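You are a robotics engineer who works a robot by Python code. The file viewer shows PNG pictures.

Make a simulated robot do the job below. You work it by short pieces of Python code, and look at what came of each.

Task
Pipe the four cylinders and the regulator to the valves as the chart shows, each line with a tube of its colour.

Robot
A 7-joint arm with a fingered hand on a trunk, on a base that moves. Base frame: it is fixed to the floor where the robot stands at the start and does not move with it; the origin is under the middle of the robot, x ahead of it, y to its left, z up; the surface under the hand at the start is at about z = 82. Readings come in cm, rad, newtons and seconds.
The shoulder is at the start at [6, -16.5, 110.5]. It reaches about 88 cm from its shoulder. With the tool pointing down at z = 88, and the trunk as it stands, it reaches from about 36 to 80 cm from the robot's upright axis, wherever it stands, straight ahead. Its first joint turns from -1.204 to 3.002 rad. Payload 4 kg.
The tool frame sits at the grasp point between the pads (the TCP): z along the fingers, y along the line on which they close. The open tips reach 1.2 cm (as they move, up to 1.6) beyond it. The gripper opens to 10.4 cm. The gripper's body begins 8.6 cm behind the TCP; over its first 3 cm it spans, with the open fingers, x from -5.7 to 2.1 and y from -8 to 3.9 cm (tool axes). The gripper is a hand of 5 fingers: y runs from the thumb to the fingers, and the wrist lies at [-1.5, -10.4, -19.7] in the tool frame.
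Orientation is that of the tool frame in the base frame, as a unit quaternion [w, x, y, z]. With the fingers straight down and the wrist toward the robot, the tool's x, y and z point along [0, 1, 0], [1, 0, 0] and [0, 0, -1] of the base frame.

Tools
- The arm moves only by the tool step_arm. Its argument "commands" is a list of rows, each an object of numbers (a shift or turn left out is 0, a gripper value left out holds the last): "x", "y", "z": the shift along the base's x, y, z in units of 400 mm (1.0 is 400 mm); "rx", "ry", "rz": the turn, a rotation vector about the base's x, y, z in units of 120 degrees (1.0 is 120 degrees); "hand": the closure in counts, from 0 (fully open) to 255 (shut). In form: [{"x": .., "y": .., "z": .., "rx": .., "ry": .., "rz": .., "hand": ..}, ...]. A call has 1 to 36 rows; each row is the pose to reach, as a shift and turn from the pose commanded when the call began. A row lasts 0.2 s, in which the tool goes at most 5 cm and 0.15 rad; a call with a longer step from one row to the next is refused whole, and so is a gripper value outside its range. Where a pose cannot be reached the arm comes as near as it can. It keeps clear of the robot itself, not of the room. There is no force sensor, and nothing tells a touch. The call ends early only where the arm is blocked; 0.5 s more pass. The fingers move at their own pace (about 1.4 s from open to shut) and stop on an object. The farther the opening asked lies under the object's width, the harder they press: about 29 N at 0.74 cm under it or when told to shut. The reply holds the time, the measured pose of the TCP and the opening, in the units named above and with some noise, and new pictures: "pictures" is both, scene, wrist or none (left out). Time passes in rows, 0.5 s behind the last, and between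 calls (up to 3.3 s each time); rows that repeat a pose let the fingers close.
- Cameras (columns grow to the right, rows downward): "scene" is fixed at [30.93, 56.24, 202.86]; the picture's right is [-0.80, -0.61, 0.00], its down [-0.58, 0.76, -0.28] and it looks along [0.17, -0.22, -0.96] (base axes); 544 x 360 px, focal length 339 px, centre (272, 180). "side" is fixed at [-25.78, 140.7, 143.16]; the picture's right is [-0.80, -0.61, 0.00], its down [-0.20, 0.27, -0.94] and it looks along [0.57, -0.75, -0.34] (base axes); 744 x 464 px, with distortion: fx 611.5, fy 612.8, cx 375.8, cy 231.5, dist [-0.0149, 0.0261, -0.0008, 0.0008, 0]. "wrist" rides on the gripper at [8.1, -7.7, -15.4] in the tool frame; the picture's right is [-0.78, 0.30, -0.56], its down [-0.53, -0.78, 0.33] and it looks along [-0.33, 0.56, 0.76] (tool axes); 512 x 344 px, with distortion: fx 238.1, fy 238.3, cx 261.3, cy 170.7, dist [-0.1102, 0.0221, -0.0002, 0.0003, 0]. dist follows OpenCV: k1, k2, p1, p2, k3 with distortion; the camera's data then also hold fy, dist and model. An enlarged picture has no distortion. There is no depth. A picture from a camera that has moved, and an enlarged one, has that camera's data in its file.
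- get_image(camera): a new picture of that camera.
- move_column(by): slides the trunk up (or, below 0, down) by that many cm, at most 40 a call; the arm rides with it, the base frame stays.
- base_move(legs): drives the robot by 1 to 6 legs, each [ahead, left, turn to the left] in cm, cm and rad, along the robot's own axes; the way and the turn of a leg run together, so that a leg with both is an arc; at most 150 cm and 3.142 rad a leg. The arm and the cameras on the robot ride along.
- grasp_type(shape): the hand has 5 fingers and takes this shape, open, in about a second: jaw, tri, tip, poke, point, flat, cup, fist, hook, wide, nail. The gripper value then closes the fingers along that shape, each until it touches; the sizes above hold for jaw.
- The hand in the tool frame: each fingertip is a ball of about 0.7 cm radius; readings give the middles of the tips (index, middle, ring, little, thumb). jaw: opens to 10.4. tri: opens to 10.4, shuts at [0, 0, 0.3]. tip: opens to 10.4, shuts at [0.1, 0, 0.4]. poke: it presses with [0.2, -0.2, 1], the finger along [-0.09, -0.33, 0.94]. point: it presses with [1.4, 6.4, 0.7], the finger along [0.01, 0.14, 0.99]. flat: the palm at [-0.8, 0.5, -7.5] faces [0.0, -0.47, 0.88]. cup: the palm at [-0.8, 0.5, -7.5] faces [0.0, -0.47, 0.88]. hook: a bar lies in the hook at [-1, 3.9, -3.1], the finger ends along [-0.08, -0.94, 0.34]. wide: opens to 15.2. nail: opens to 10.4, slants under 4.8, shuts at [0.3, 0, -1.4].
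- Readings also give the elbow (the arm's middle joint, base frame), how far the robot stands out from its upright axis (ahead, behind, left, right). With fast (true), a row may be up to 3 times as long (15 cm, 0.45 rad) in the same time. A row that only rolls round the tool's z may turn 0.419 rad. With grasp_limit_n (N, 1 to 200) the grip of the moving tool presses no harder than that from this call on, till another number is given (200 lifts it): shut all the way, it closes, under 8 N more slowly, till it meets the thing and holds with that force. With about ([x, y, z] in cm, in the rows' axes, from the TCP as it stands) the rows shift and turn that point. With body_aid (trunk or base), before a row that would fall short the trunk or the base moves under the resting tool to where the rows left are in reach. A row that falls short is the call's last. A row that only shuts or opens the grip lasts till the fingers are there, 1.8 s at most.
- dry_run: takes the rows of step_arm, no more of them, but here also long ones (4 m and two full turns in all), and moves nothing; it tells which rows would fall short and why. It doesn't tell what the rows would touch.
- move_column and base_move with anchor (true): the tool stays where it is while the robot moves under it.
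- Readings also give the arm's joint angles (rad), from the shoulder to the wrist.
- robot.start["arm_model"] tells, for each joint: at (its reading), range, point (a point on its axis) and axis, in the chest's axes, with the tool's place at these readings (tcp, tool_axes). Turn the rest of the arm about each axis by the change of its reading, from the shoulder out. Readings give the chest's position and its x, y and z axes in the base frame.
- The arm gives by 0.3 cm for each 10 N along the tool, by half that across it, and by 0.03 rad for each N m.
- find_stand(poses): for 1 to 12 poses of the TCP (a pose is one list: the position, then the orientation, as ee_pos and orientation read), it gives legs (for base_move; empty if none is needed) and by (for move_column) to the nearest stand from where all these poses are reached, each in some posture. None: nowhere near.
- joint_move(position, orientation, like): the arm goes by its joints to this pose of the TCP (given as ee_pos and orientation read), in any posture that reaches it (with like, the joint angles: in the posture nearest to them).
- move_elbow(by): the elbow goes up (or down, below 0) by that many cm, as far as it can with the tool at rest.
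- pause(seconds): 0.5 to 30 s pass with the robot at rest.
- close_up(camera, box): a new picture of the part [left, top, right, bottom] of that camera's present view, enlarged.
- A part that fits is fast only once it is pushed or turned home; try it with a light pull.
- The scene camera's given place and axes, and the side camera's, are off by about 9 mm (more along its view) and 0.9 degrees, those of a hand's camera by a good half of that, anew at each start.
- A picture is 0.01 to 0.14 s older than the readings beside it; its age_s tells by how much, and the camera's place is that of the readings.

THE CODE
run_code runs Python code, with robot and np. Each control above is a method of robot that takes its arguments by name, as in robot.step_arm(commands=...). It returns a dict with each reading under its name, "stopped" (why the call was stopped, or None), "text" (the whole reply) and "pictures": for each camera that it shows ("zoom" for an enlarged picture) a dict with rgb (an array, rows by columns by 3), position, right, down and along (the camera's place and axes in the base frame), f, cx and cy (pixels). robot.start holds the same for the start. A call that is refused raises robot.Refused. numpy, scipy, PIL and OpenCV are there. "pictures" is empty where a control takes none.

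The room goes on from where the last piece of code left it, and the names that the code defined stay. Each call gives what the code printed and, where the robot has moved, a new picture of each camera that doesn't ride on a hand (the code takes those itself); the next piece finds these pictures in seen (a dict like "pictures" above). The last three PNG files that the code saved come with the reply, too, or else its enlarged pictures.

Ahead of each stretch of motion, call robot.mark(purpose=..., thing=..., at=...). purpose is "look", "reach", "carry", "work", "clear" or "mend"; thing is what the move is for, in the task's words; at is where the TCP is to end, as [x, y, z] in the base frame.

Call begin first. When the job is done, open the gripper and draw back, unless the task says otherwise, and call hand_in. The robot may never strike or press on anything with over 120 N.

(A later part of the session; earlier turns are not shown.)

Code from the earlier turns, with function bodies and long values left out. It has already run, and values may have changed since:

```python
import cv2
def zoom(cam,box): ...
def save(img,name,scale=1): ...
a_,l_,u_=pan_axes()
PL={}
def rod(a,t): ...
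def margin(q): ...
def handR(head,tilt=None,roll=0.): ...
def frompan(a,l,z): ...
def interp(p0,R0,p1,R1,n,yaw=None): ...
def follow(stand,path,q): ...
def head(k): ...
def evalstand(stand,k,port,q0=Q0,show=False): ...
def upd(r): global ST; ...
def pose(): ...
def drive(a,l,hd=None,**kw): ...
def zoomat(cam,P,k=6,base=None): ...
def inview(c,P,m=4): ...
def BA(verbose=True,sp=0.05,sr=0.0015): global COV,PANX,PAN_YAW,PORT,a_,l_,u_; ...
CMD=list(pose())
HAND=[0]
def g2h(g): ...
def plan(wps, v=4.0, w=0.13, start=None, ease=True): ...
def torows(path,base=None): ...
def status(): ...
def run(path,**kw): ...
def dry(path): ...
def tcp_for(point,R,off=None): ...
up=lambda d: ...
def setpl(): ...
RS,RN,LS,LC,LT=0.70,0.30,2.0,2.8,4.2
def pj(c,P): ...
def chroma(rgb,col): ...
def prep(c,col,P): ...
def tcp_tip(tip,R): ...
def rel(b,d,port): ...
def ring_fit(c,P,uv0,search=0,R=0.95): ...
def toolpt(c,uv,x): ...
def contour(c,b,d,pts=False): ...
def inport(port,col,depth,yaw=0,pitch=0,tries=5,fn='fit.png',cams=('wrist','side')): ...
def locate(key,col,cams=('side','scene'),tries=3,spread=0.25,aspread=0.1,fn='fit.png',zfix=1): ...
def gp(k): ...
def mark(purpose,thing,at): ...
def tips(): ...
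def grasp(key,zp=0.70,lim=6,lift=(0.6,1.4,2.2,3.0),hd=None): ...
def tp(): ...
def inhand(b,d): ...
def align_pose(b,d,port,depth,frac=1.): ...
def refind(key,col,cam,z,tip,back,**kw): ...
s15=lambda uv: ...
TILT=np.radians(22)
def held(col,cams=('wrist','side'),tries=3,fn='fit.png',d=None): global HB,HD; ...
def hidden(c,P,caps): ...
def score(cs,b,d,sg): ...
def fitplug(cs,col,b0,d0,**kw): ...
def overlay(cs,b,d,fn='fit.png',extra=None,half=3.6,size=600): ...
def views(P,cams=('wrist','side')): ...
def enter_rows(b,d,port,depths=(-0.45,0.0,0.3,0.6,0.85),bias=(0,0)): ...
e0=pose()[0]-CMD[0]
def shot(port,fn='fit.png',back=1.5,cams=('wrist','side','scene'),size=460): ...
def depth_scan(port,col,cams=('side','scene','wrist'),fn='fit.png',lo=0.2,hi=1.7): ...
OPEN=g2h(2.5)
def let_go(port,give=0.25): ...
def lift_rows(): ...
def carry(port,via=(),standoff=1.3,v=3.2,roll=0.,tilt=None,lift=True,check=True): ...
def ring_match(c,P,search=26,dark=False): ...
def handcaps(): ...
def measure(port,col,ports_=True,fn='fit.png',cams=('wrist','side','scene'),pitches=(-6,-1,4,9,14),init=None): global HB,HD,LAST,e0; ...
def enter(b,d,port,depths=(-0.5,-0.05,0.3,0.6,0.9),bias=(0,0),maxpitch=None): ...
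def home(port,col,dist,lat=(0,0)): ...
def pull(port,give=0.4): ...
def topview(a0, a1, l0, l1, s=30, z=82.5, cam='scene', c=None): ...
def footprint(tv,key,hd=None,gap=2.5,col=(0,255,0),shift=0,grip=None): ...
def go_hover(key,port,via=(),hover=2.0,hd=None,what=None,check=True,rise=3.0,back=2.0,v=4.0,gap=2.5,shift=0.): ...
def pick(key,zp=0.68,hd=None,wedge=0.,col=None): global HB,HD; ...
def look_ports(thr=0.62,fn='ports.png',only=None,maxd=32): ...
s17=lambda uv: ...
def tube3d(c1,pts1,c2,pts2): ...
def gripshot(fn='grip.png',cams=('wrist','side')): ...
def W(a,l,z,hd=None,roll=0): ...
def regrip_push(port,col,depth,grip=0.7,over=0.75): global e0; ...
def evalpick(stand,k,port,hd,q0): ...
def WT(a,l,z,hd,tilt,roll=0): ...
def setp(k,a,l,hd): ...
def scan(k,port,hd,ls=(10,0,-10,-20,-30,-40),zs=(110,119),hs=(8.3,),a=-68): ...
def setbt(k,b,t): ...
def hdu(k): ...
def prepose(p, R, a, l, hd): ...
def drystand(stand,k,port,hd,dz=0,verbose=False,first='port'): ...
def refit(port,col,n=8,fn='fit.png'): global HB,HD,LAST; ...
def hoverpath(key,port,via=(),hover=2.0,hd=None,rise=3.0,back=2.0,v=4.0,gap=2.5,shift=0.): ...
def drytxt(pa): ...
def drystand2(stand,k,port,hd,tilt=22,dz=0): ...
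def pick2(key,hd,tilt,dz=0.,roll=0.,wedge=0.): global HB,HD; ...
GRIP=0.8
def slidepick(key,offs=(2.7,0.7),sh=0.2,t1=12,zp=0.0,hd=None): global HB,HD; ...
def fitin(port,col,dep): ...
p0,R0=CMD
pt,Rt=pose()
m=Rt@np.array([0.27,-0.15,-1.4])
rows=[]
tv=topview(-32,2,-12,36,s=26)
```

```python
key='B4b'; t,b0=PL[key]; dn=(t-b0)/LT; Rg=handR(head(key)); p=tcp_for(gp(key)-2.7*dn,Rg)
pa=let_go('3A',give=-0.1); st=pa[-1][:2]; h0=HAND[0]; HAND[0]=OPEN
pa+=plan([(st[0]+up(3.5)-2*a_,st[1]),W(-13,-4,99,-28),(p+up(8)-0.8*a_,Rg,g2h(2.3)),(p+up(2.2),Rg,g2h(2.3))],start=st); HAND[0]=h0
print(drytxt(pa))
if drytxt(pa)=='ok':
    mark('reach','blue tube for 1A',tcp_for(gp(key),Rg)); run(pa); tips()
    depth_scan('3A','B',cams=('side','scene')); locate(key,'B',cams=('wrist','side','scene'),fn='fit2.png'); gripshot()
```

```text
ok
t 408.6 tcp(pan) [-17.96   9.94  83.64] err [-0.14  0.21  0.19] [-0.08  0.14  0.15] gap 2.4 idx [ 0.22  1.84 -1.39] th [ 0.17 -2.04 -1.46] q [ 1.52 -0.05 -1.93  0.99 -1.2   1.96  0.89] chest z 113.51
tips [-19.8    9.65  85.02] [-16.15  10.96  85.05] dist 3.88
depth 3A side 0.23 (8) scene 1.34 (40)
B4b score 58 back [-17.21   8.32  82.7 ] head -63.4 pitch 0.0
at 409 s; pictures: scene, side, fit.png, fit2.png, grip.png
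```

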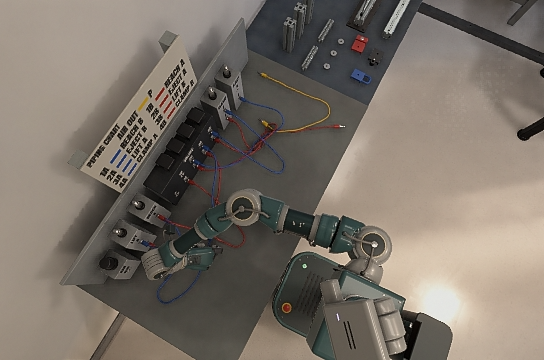

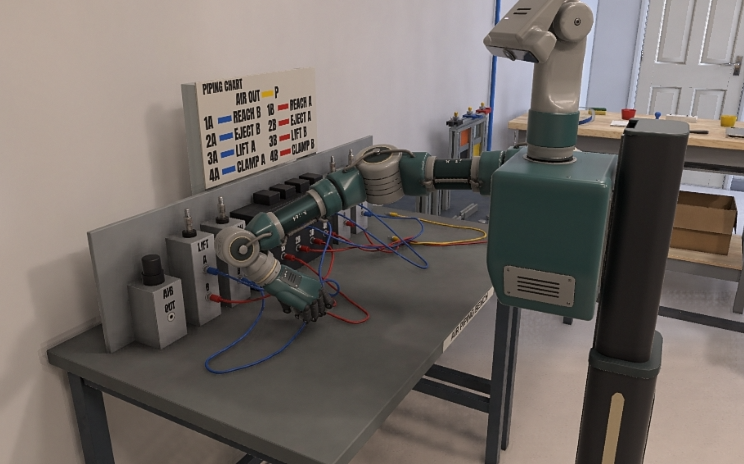

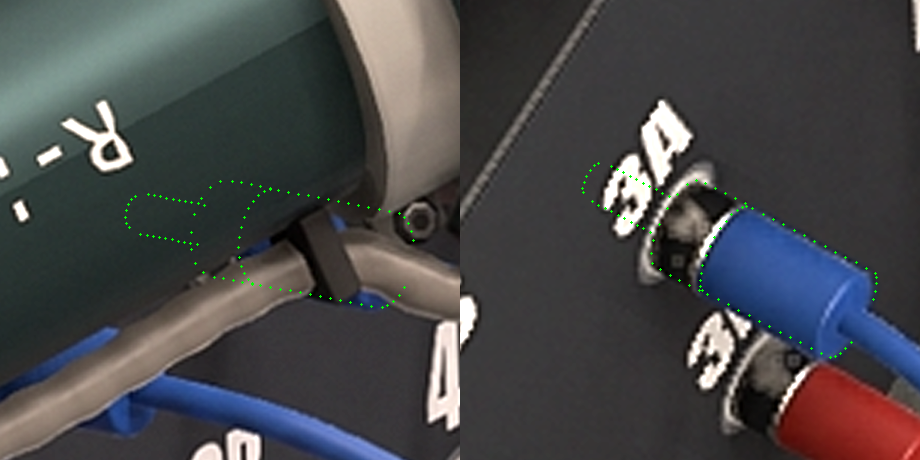

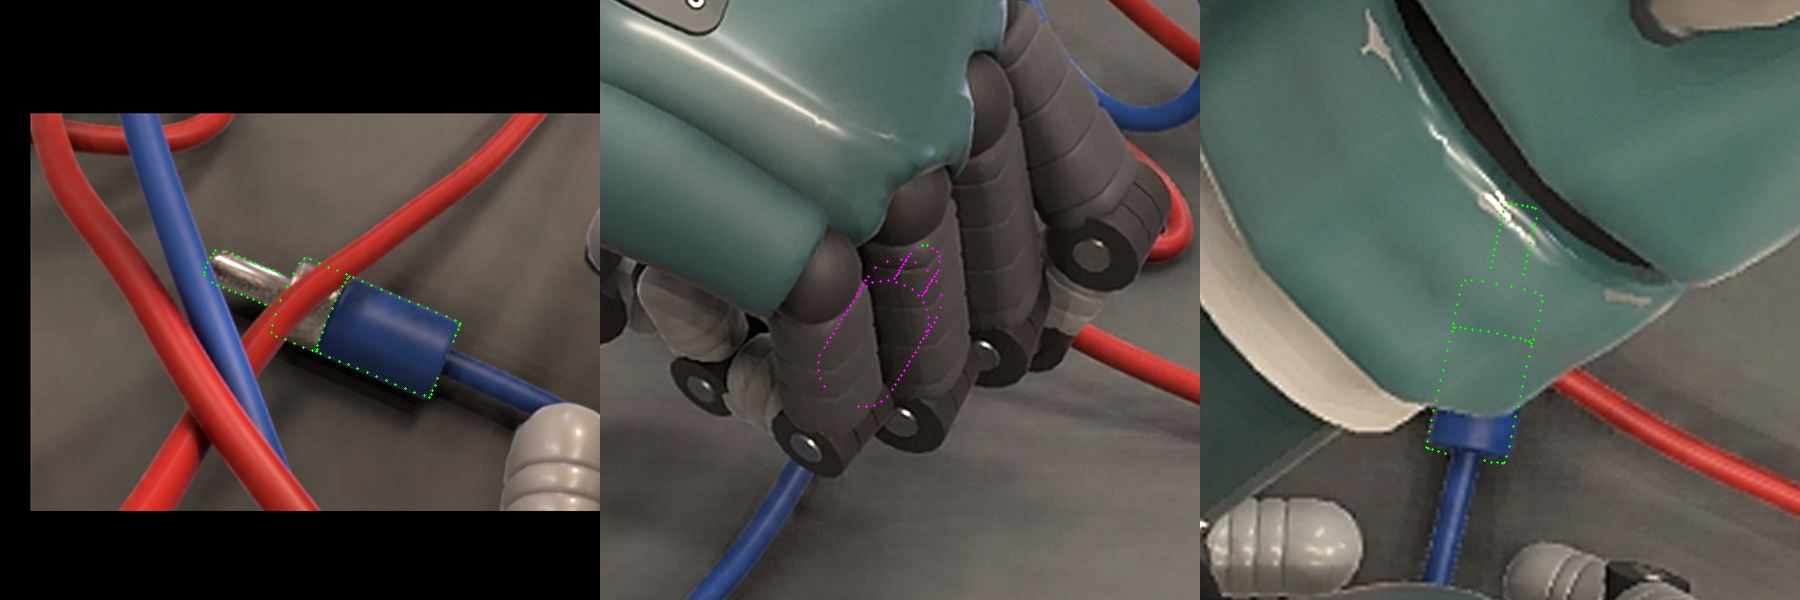

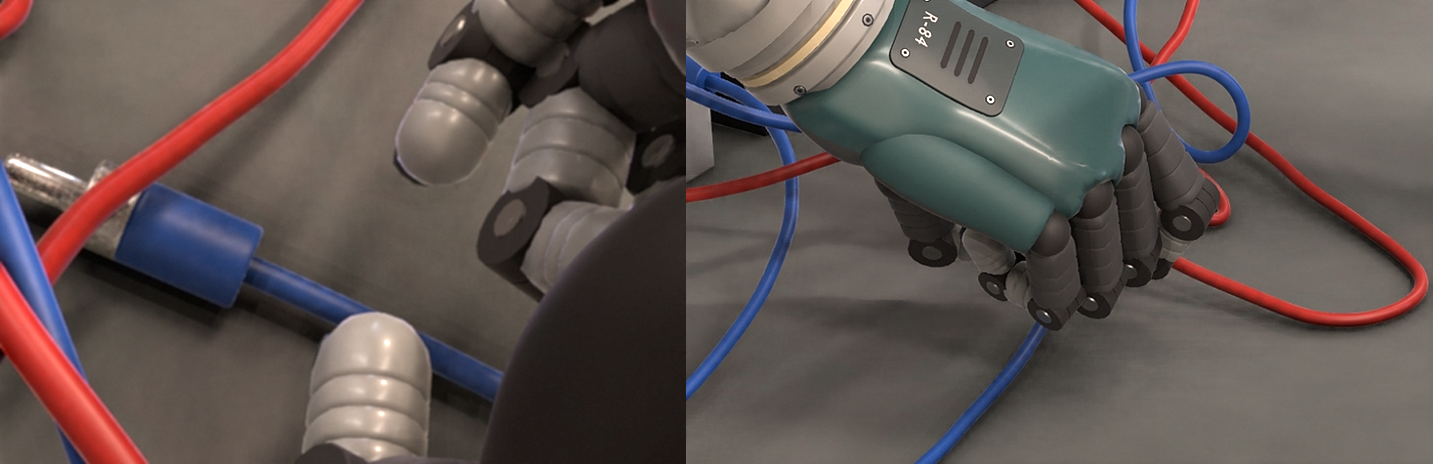

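```python
t,b0=PL[key]; dn=(t-b0)/LT; Rg=handR(head(key)); g=gp(key); CMD[:]=pose()
pa=plan([(tcp_for(g-2.3*dn+up(0.35),Rg),Rg),(tcp_for(g-1.3*dn+up(0.03),Rg),Rg),(tcp_for(g-up(0.02),Rg),Rg)],v=1.2)
pa+=[(tcp_for(g-up(0.02),Rg),Rg,255)]*4
run(pa,grasp_limit_n=5); tips()
HD=np.array([np.cos(TILT-0.06),0,np.sin(TILT-0.06)]); HB=np.array([0.2,-0.08,-1.28])-GRIP*HD; gripshot(cams=('wrist','scene'))
```

```text
t 411.3 tcp(pan) [-16.77   6.88  81.32] err [ 0.23 -0.31  0.09] [ 0.28  0.13 -0.12] gap 1.11 idx [ 0.4   1.08 -1.43] th [ 0.23 -1.37 -1.6 ] q [ 1.48  0.01 -1.92  0.97 -1.27  1.95  0.83] chest z 113.43
tips [-17.84   6.69  82.8 ] [-15.59   7.67  82.89] dist 2.46
at 411 s; pictures: scene, side, grip.png
```

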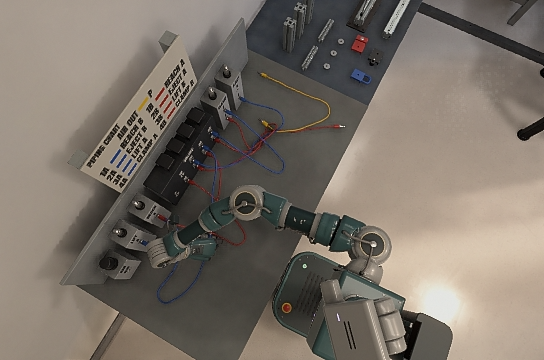

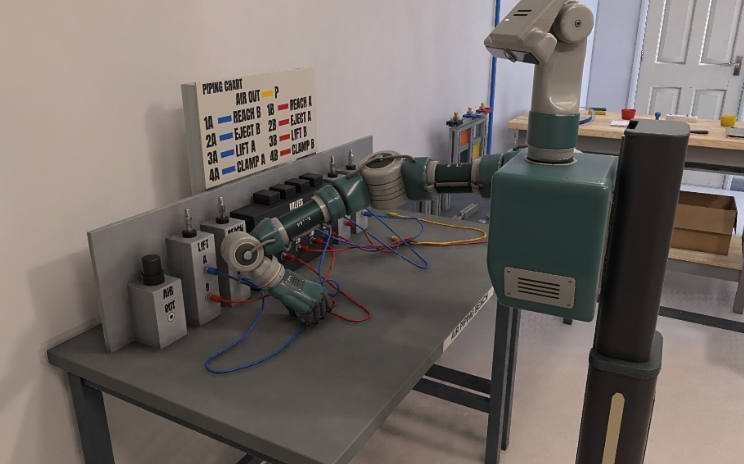

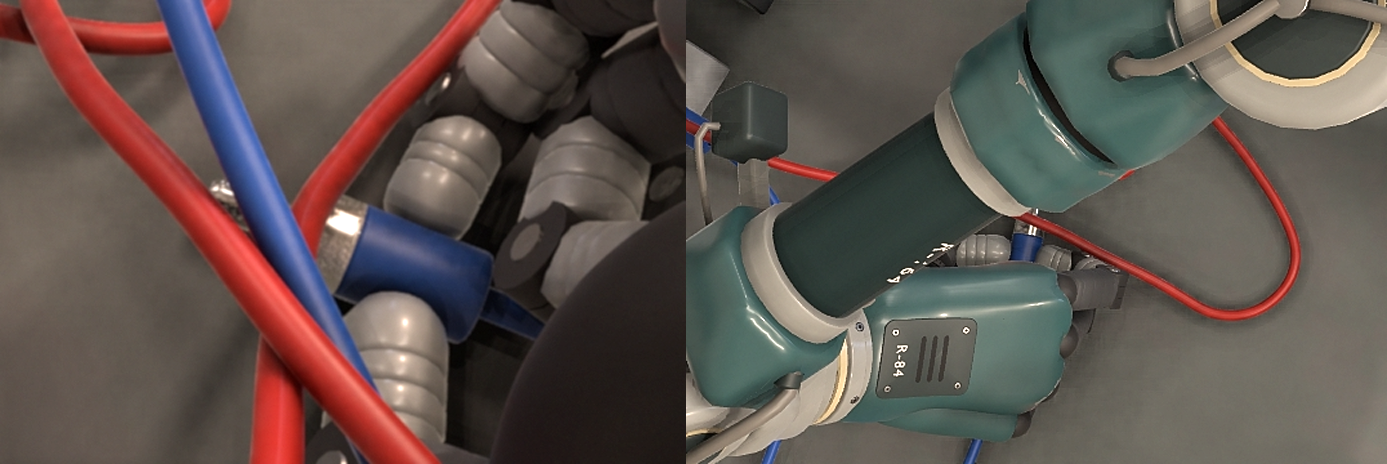

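```python
HB=np.array([0.3,-0.15,-1.3])-1.0*HD
ok=carry('1A',via=[W(-17.8,9.3,83.0,-63),W(-19.8,11.8,84.0,-63),W(-21.5,11.5,89.5,-55),W(-17,2,98,-20)],lift=False,v=2.8)
if ok: b,d=measure('1A','B',pitches=(-1,4,9,14,20))
```

```text
t 415.1 tcp(pan) [-4.16 -6.56 91.76] err [ 0.19 -0.39 -0.22] [-0.03  0.39  0.17] gap 0.73 idx [ 0.39  0.97 -1.3 ] th [ 0.36 -1.32 -1.57] q [ 1.93  0.39 -2.22  1.56 -1.8   1.55 -0.27] chest z 113.85
tips [-4.27 -7.53 93.11] [-4.4  -5.25 93.35] dist 2.31
ports: P(-0.02,0.07;0.80) 1A(-0.02,0.08;0.79)
BA cost 37.0 n 126 panel [72.84 52.9 ] 8.24 87.48 +- [0.04 0.04 0.   0.08]
  cands [(65, array([-1.3 , -0.27, -0.21])), (64, array([-1.3 , -0.27, -0.22])), (64, array([-1.3 , -0.27, -0.21])), (55, array([-1.28, -0.02,  0.27]))]
score 64 tip a,l,u [-1.3  -0.27 -0.21]  yaw 3.6 pitch 4.4 in hand [-0.05 -0.13 -1.31] [ 0.95 -0.06  0.3 ]
at 415 s; pictures: scene, side, ports.png, fit.png
```

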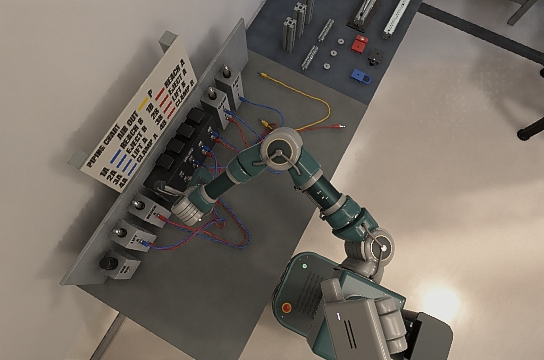

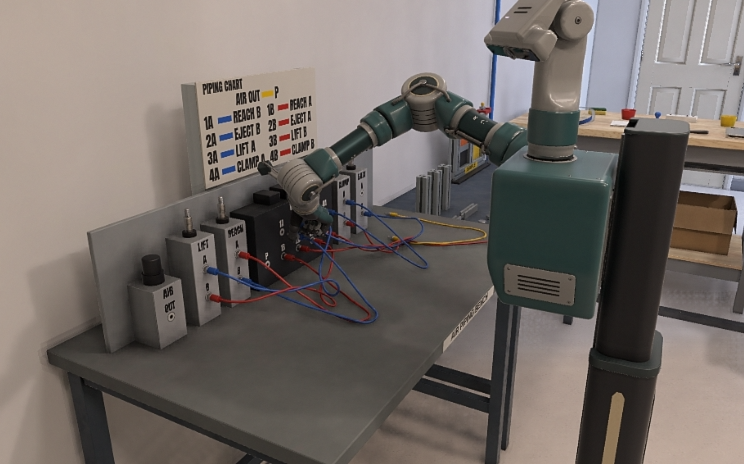

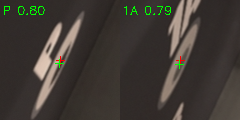

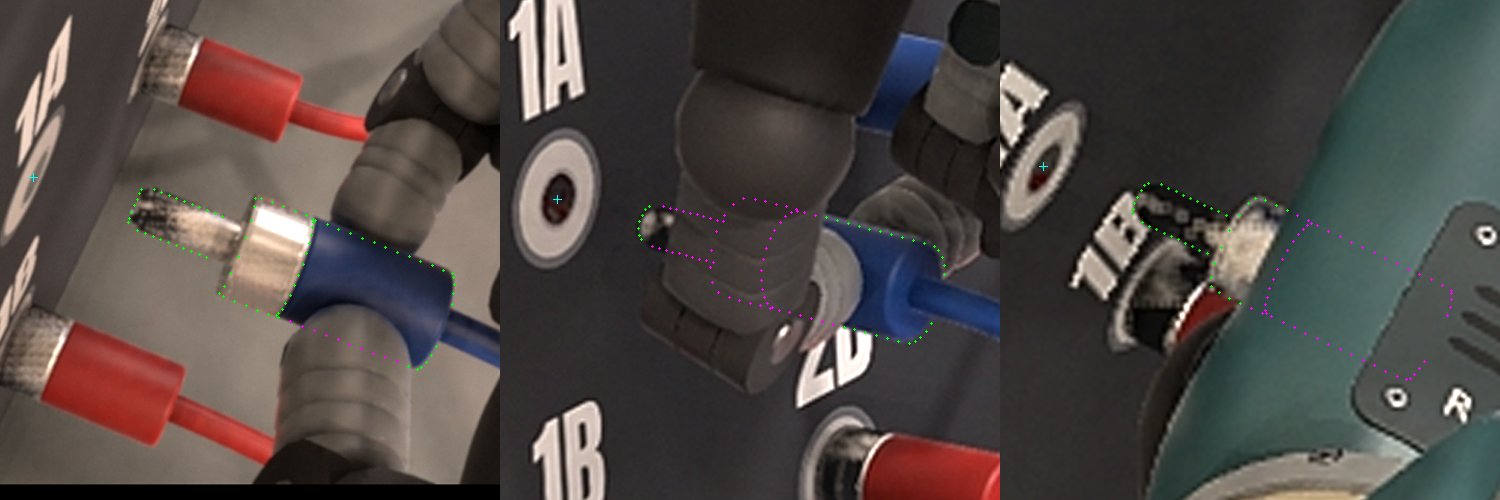

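```python
enter(b,d,'1A',maxpitch=2); depth_scan('1A','B',lo=-0.3)
```

```text
t 416.6 tcp(pan) [-2.19 -5.86 92.26] err [-0.01 -0.16 -0.17] [ 0.36  0.08 -0.02] gap 0.79 idx [ 0.35  0.97 -1.36] th [ 0.19 -1.35 -1.57] q [ 1.89  0.33 -2.2   1.39 -1.74  1.58 -0.33] chest z 113.81
tips [-2.38 -6.82 93.65] [-2.46 -4.5  93.81] dist 2.33
give [-0.16  0.25  0.05]
depth 1A side 0.90 (15) scene -0.27 (4) wrist 0.60 (17)
at 417 s; pictures: scene, side, fit.png
```

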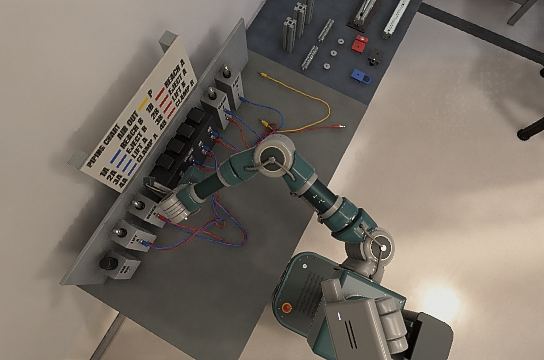

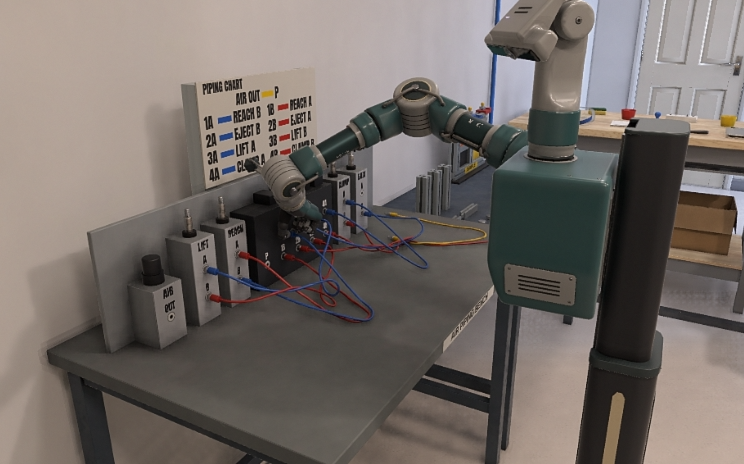

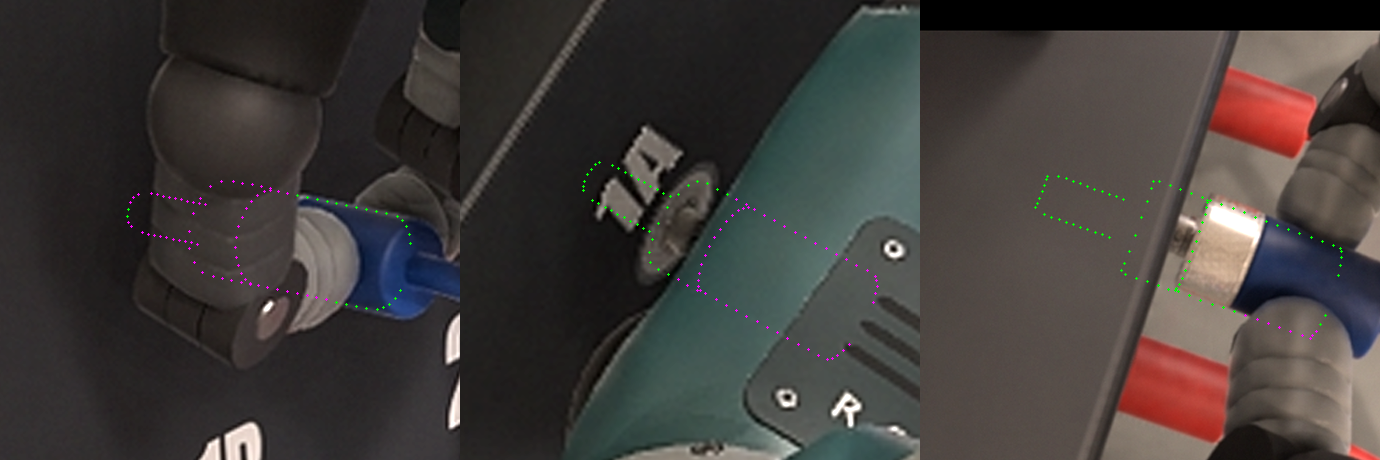

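```python
b1,d1=fitin('1A','B',0.65)
e=(PORT['1A']-(b1+1.1*d1)); lat=(float(np.clip(e@l_,-.3,.3)),float(np.clip(e@u_,-.15,.15))); print(lat)
p0,R0=CMD; c=lat[0]*l_+lat[1]*u_; dist=1.35
home('1A','B',dist,lat)
```

```text
32 tip a,l,u [ 0.6  -0.07  0.06]  yaw -1.0 pitch 1.6 back [-3.6   0.   -0.05]
34 tip a,l,u [ 0.6  -0.07  0.06]  yaw -1.0 pitch 1.6 back [-3.6   0.   -0.06]
33 tip a,l,u [ 0.6  -0.08  0.07]  yaw -1.2 pitch 1.9 back [-3.59  0.   -0.07]
(0.018293594542401072, 0.02458981097967694)
t 417.8 tcp(pan) [-1.24 -6.07 92.09] err [-0.38 -0.45 -0.37] [ 0.19  0.32 -0.4 ] gap 0.73 idx [ 0.35  0.97 -1.36] th [-0.08 -1.01 -1.62] q [ 1.87  0.31 -2.2   1.32 -1.73  1.58 -0.37] chest z 113.8
tips [-1.44 -7.03 93.49] [-1.79 -5.02 93.59] dist 2.04
give [-0.57  0.03 -0.15]
depth 1A side 1.46 (13) scene 0.20 (0) wrist 1.13 (10)
at 418 s; pictures: scene, side, fit.png
```

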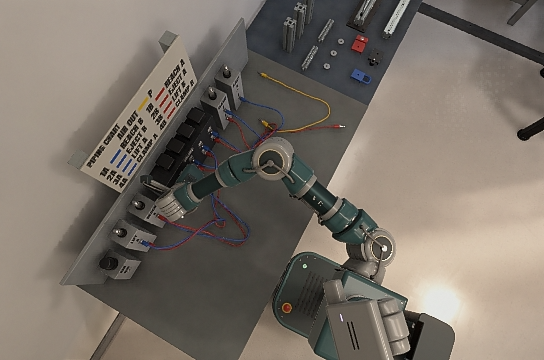

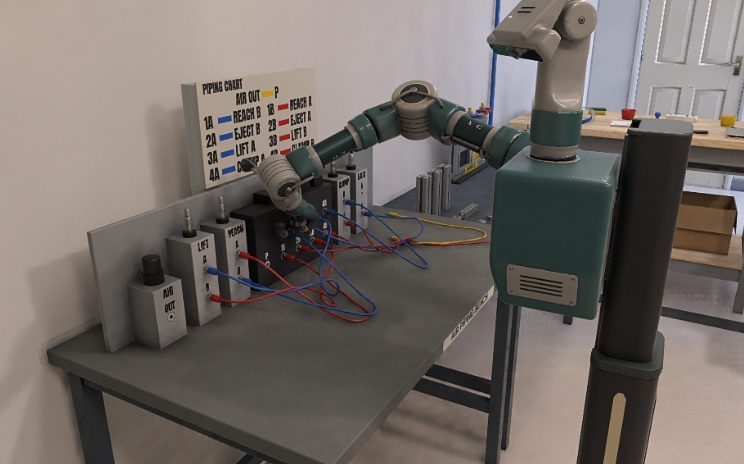

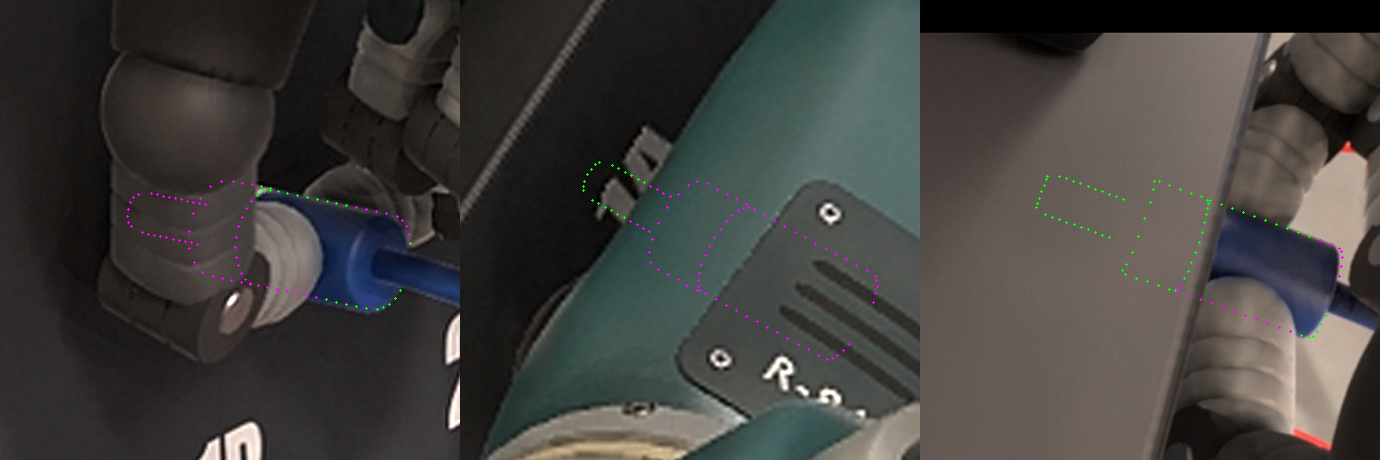

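```python
pull('1A',0.6); depth_scan('1A','B',cams=('side','wrist'))
tv=topview(-46,4,-70,-14,s=24); save(tv[0],'top.png',1.0)
z=zoom('side',[320,170,520,295]); save(np.clip(cv2.resize(z['rgb'],None,fx=2,fy=2,interpolation=cv2.INTER_CUBIC)*1.4,0,255),'side.png')
```

```text
t 418.7 tcp(pan) [-1.44 -5.87 92.18] err [ 0.39 -0.13 -0.28] [ 0.15  0.19 -0.17] gap 0.68 idx [ 0.35  0.97 -1.36] th [ 0.24 -1.19 -1.59] q [ 1.88  0.32 -2.19  1.36 -1.74  1.58 -0.35] chest z 113.84
give [ 0.24  0.23 -0.06]
depth 1A side 1.43 (13) wrist 1.28 (6)
at 419 s; pictures: scene, side, fit.png, top.png, side.png
```

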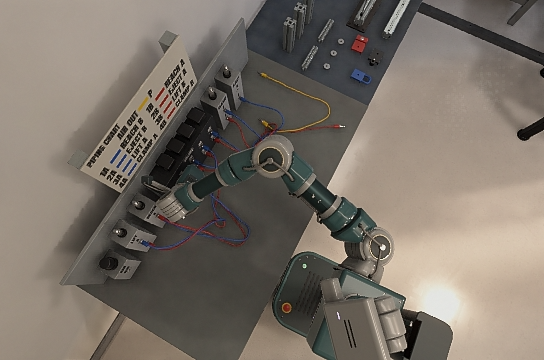

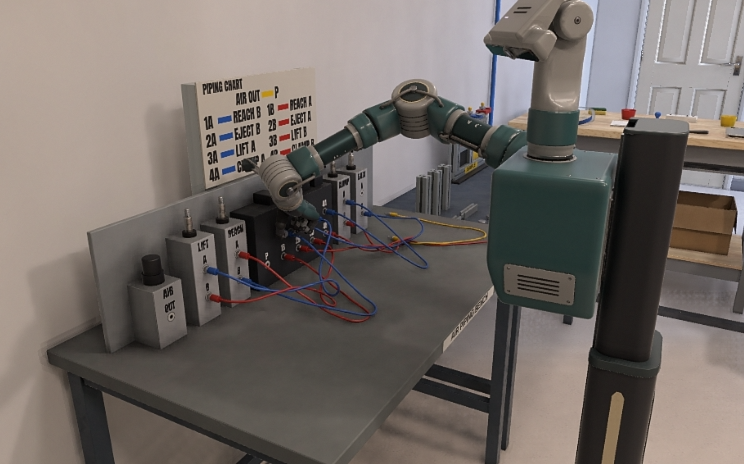

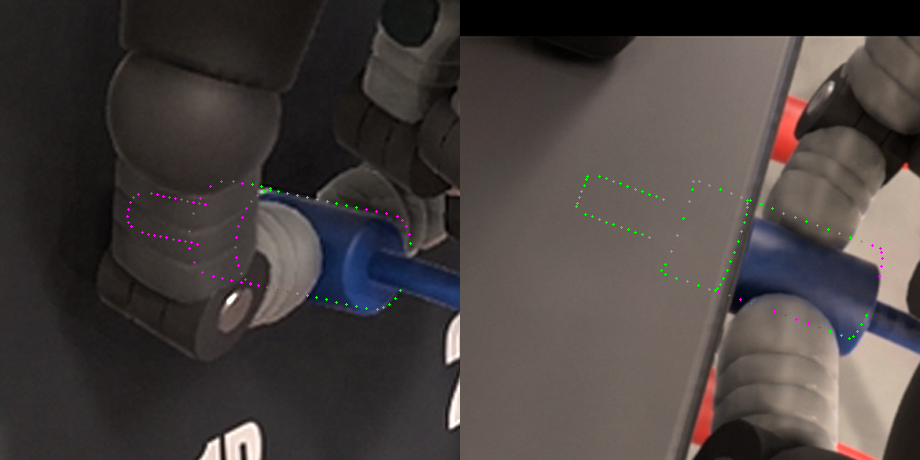

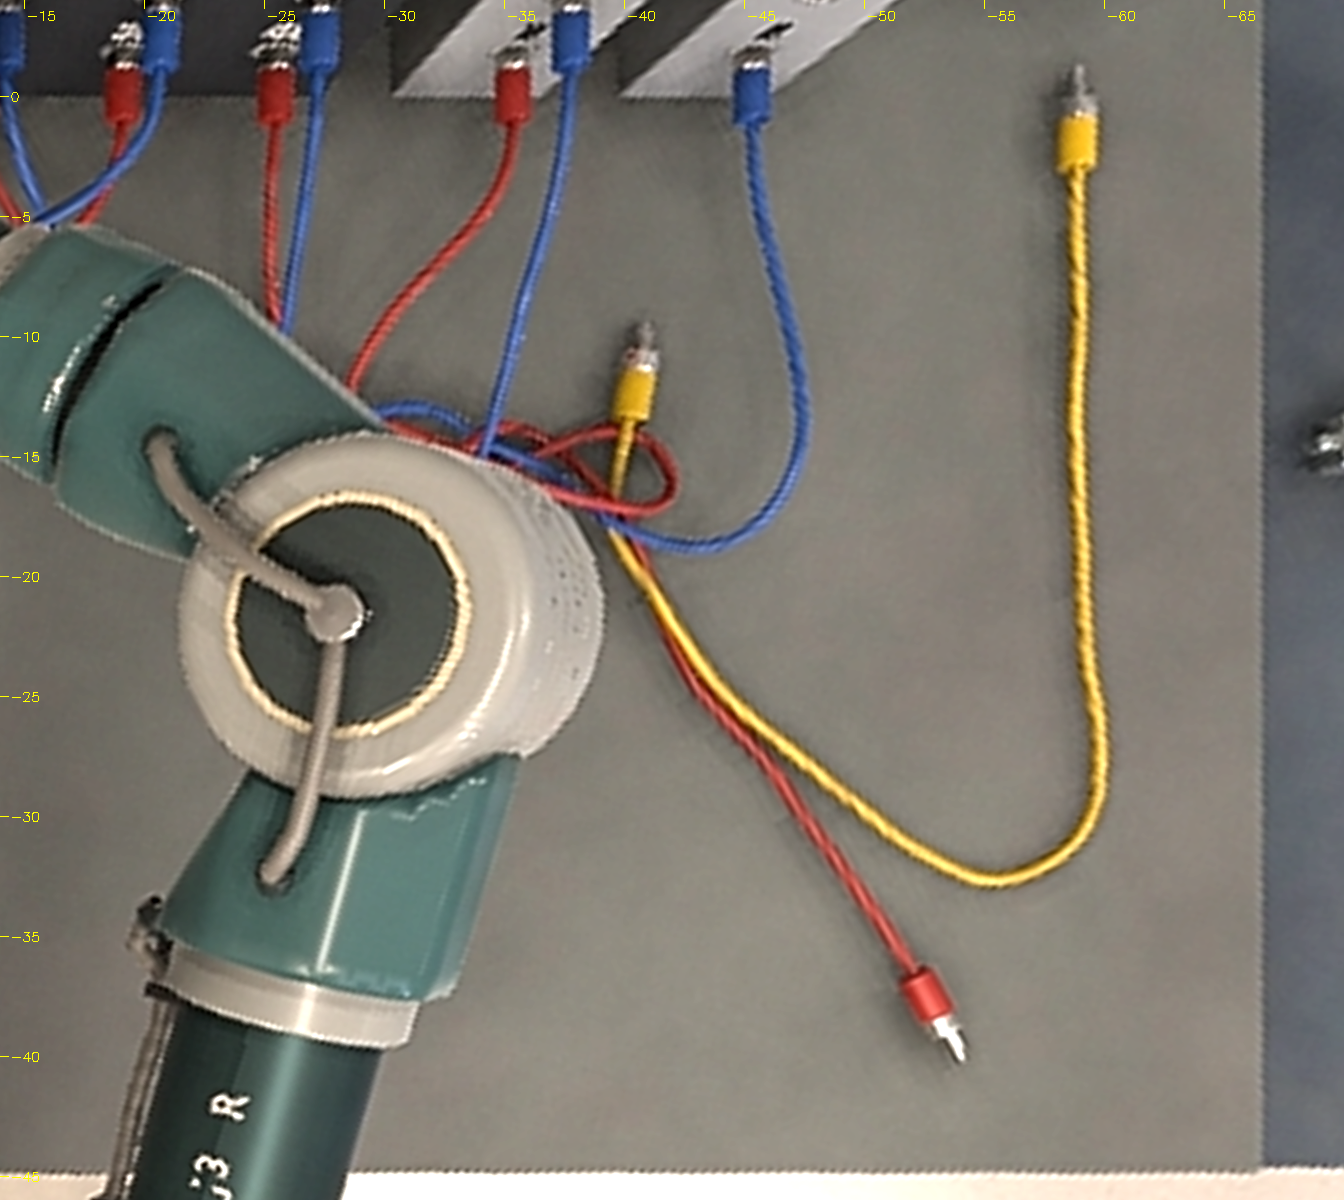

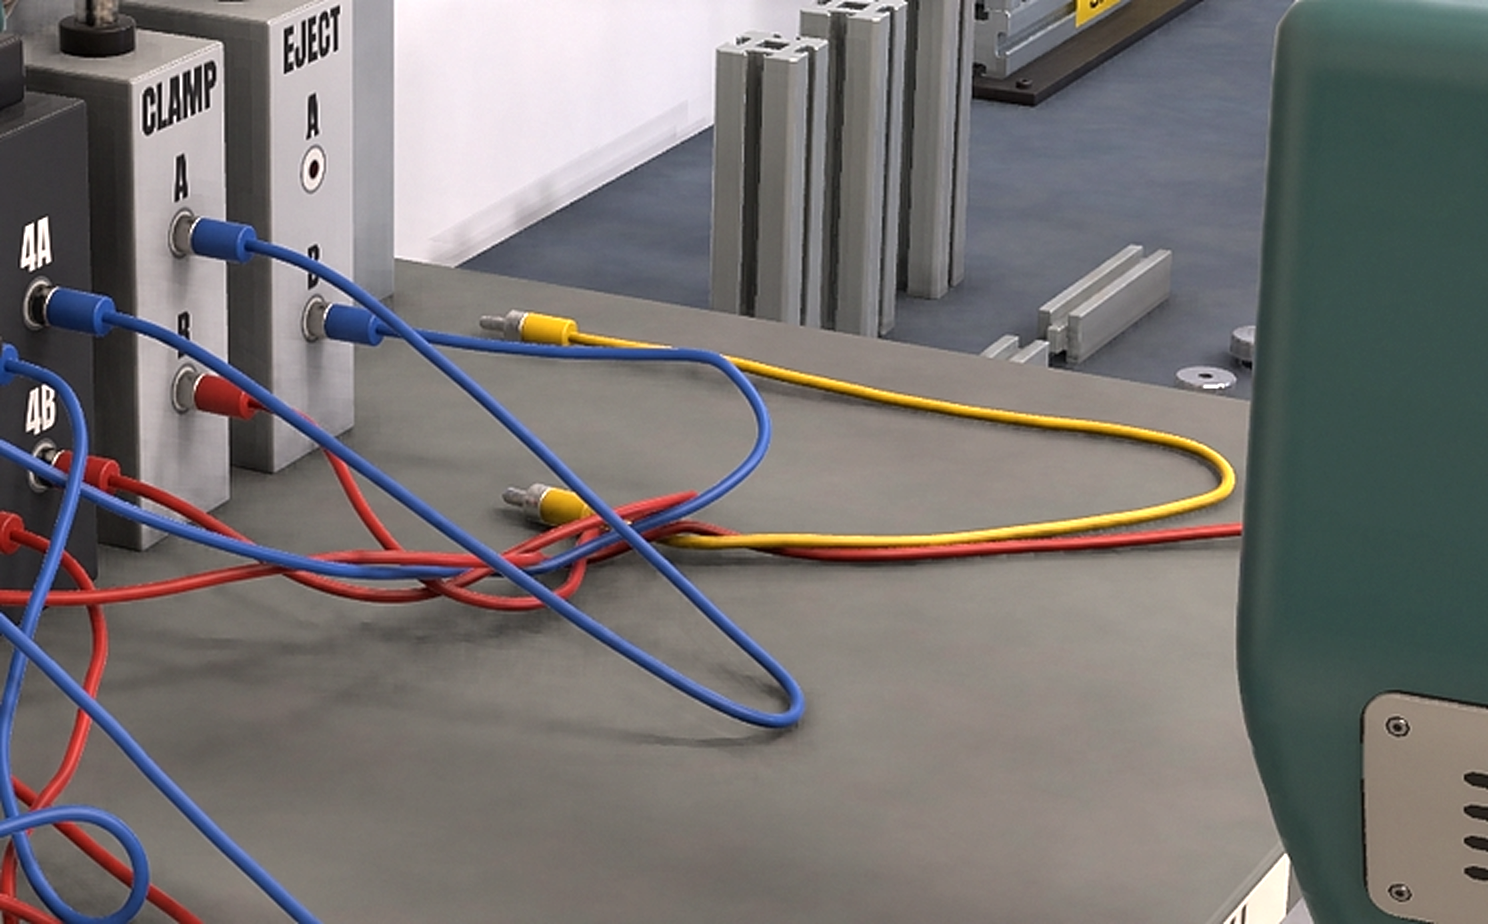

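```python
Pw=frompan(-16,-38.5,83.5)
ims=[]
for cam,k in (('scene',12),('side',10)):
    z=zoomat(cam,Pw,k=k); im=cv2.resize(z['rgb'],None,fx=1400/z['rgb'].shape[1],fy=1400/z['rgb'].shape[1],interpolation=cv2.INTER_CUBIC); save(np.clip(im*1.45,0,255),cam+'_w.png')
w=robot.get_image(camera='wrist')['pictures']['wrist']; save(np.clip(cv2.resize(w['rgb'],None,fx=2,fy=2)*1.3,0,255),'w.png')
```

```text
at 419 s; pictures: scene_w.png, side_w.png, w.png
```

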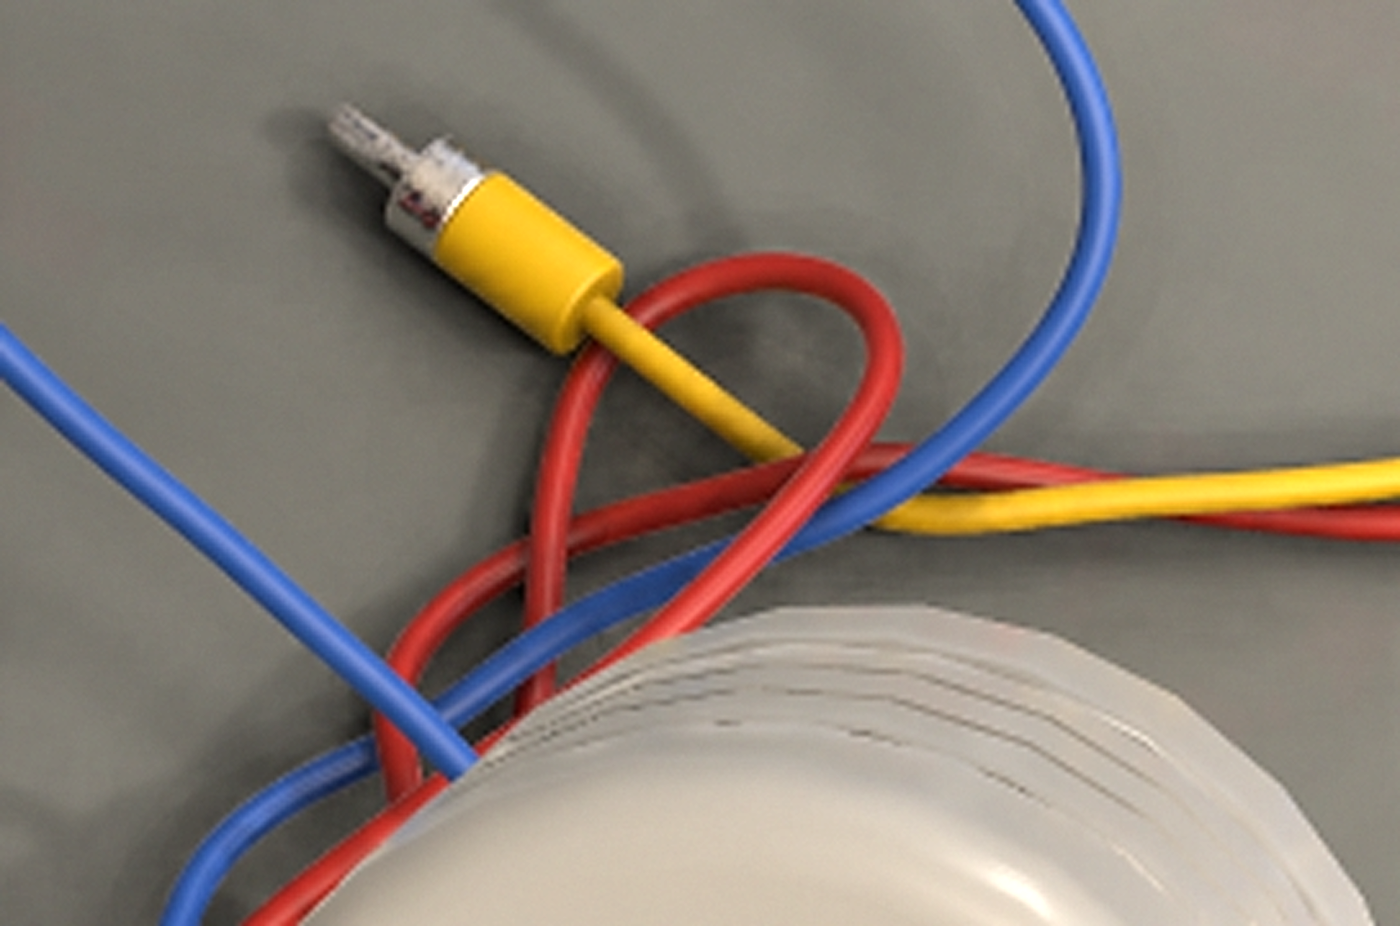

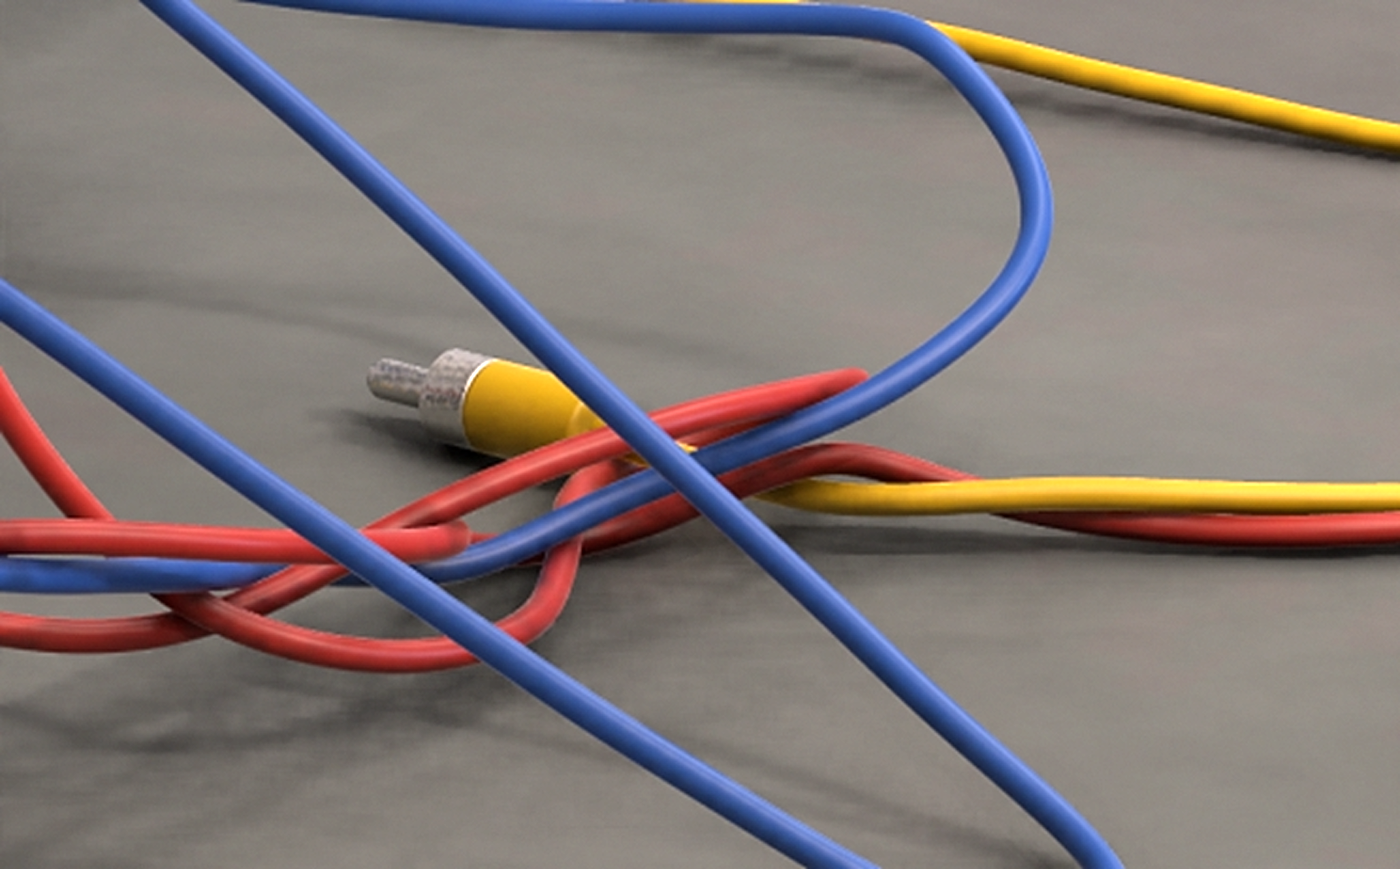

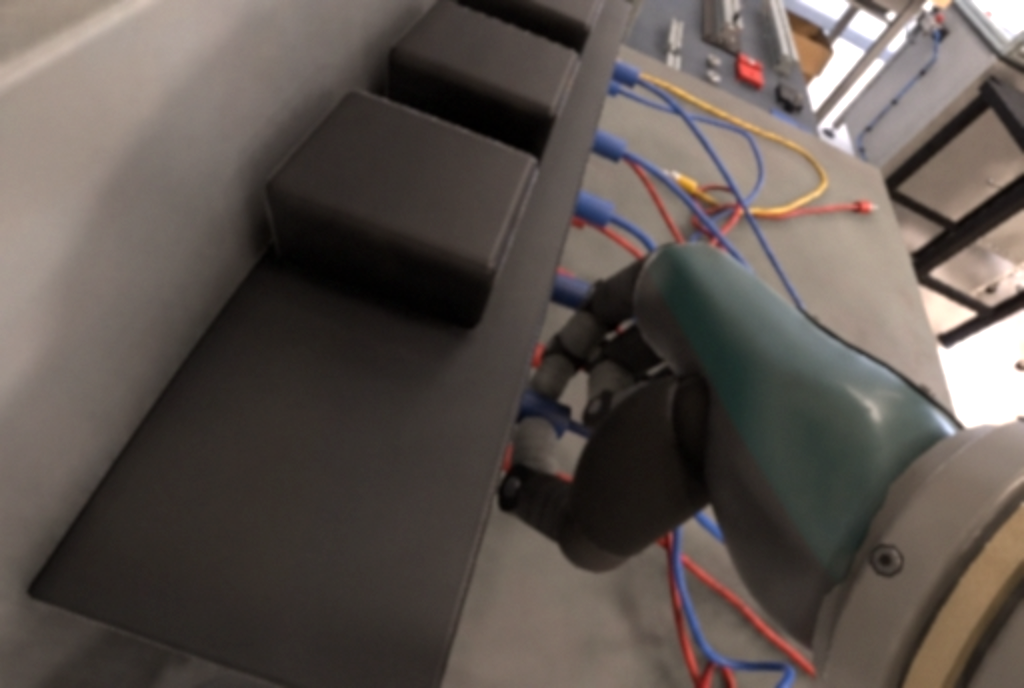

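```python
setbt('Y2',(-3.0,-58.8),(1.2,-58.9)); locate('Y2','Y',fn='fit.png')
b=frompan(-13.6,-39.9,83.2); d=frompan(-9.7,-40.2,84.0)-b; d/=np.linalg.norm(d); PL['Y1']=(b+LT*d,b); locate('Y1','Y',fn='fit2.png',zfix=None,tries=5)
setbt('R3b',(-36.4,-52.1),(-40.2,-54.1)); locate('R3b','R',cams=('scene',),fn='fit3.png')
for stand in [(-68,6.5,11.9),(-68,14,12),(-68,20,8),(-68,-5,15),(-68,-12,20)]:
    s=(stand[0],stand[1],np.radians(stand[2])); out=[]
    for nm,wp in [('Y1',WT(-12.5,-40,83.4,4,8)),('Y2',WT(-2.2,-58.8,82.7,8,22)),('AIR',WT(-2,29,87.5,8.3,22,10)),('P',WT(-2,0,87.5,8.3,22,10)),('EJA',WT(-2,-43,93.5,8.3,22))]:
        p,R=prepose(*wp,*s); pa=plan([(p+up(12)-8*a_,R),(p,R)],v=12,w=0.4); out.append(nm+':'+drytxt(pa)[:60])
    print(stand,out,drystand(s,'R3b','EJECTA',head('R3b')))
```

```text
Y2 score 66 back [ -3.15 -58.68  82.7 ] head 7.4 pitch 0.0
Y1 score 82 back [-13.66 -39.98  82.86] head -4.0 pitch -3.8
R3b score 47 back [-36.68 -51.88  82.7 ] head -139.1 pitch 0.0
(-68, 6.5, 11.9) ['Y1:ok', 'Y2:ok', 'AIR:would fall short: row 5, 6 (row 5: joint 2 at its end (1 is ', 'P:ok', 'EJA:ok'] ok
(-68, 14, 12) ['Y1:ok', 'Y2:would fall short: row 7, 8 (row 7: the arm is stretched; sho', 'AIR:ok', 'P:ok', 'EJA:ok'] 7:j4, 6
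(-68, 20, 8) ['Y1:ok', 'Y2:would fall short: row 7, 8 (row 7: the arm is stretched; sho', 'AIR:ok', 'P:ok', 'EJA:ok'] 5:the arm is str
(-68, -5, 15) ['Y1:ok', 'Y2:ok', 'AIR:would fall short: row 4, 5, 6 (row 4: joint 2, 6 at its end ', 'P:ok', 'EJA:ok'] ok
(-68, -12, 20) ['Y1:ok', 'Y2:ok', 'AIR:would fall short: row 4, 5, 6 (row 4: joint 2 at its end (1 ', 'P:ok', 'EJA:ok'] ok
at 419 s; pictures: scene, side, fit.png, fit2.png, fit3.png
```

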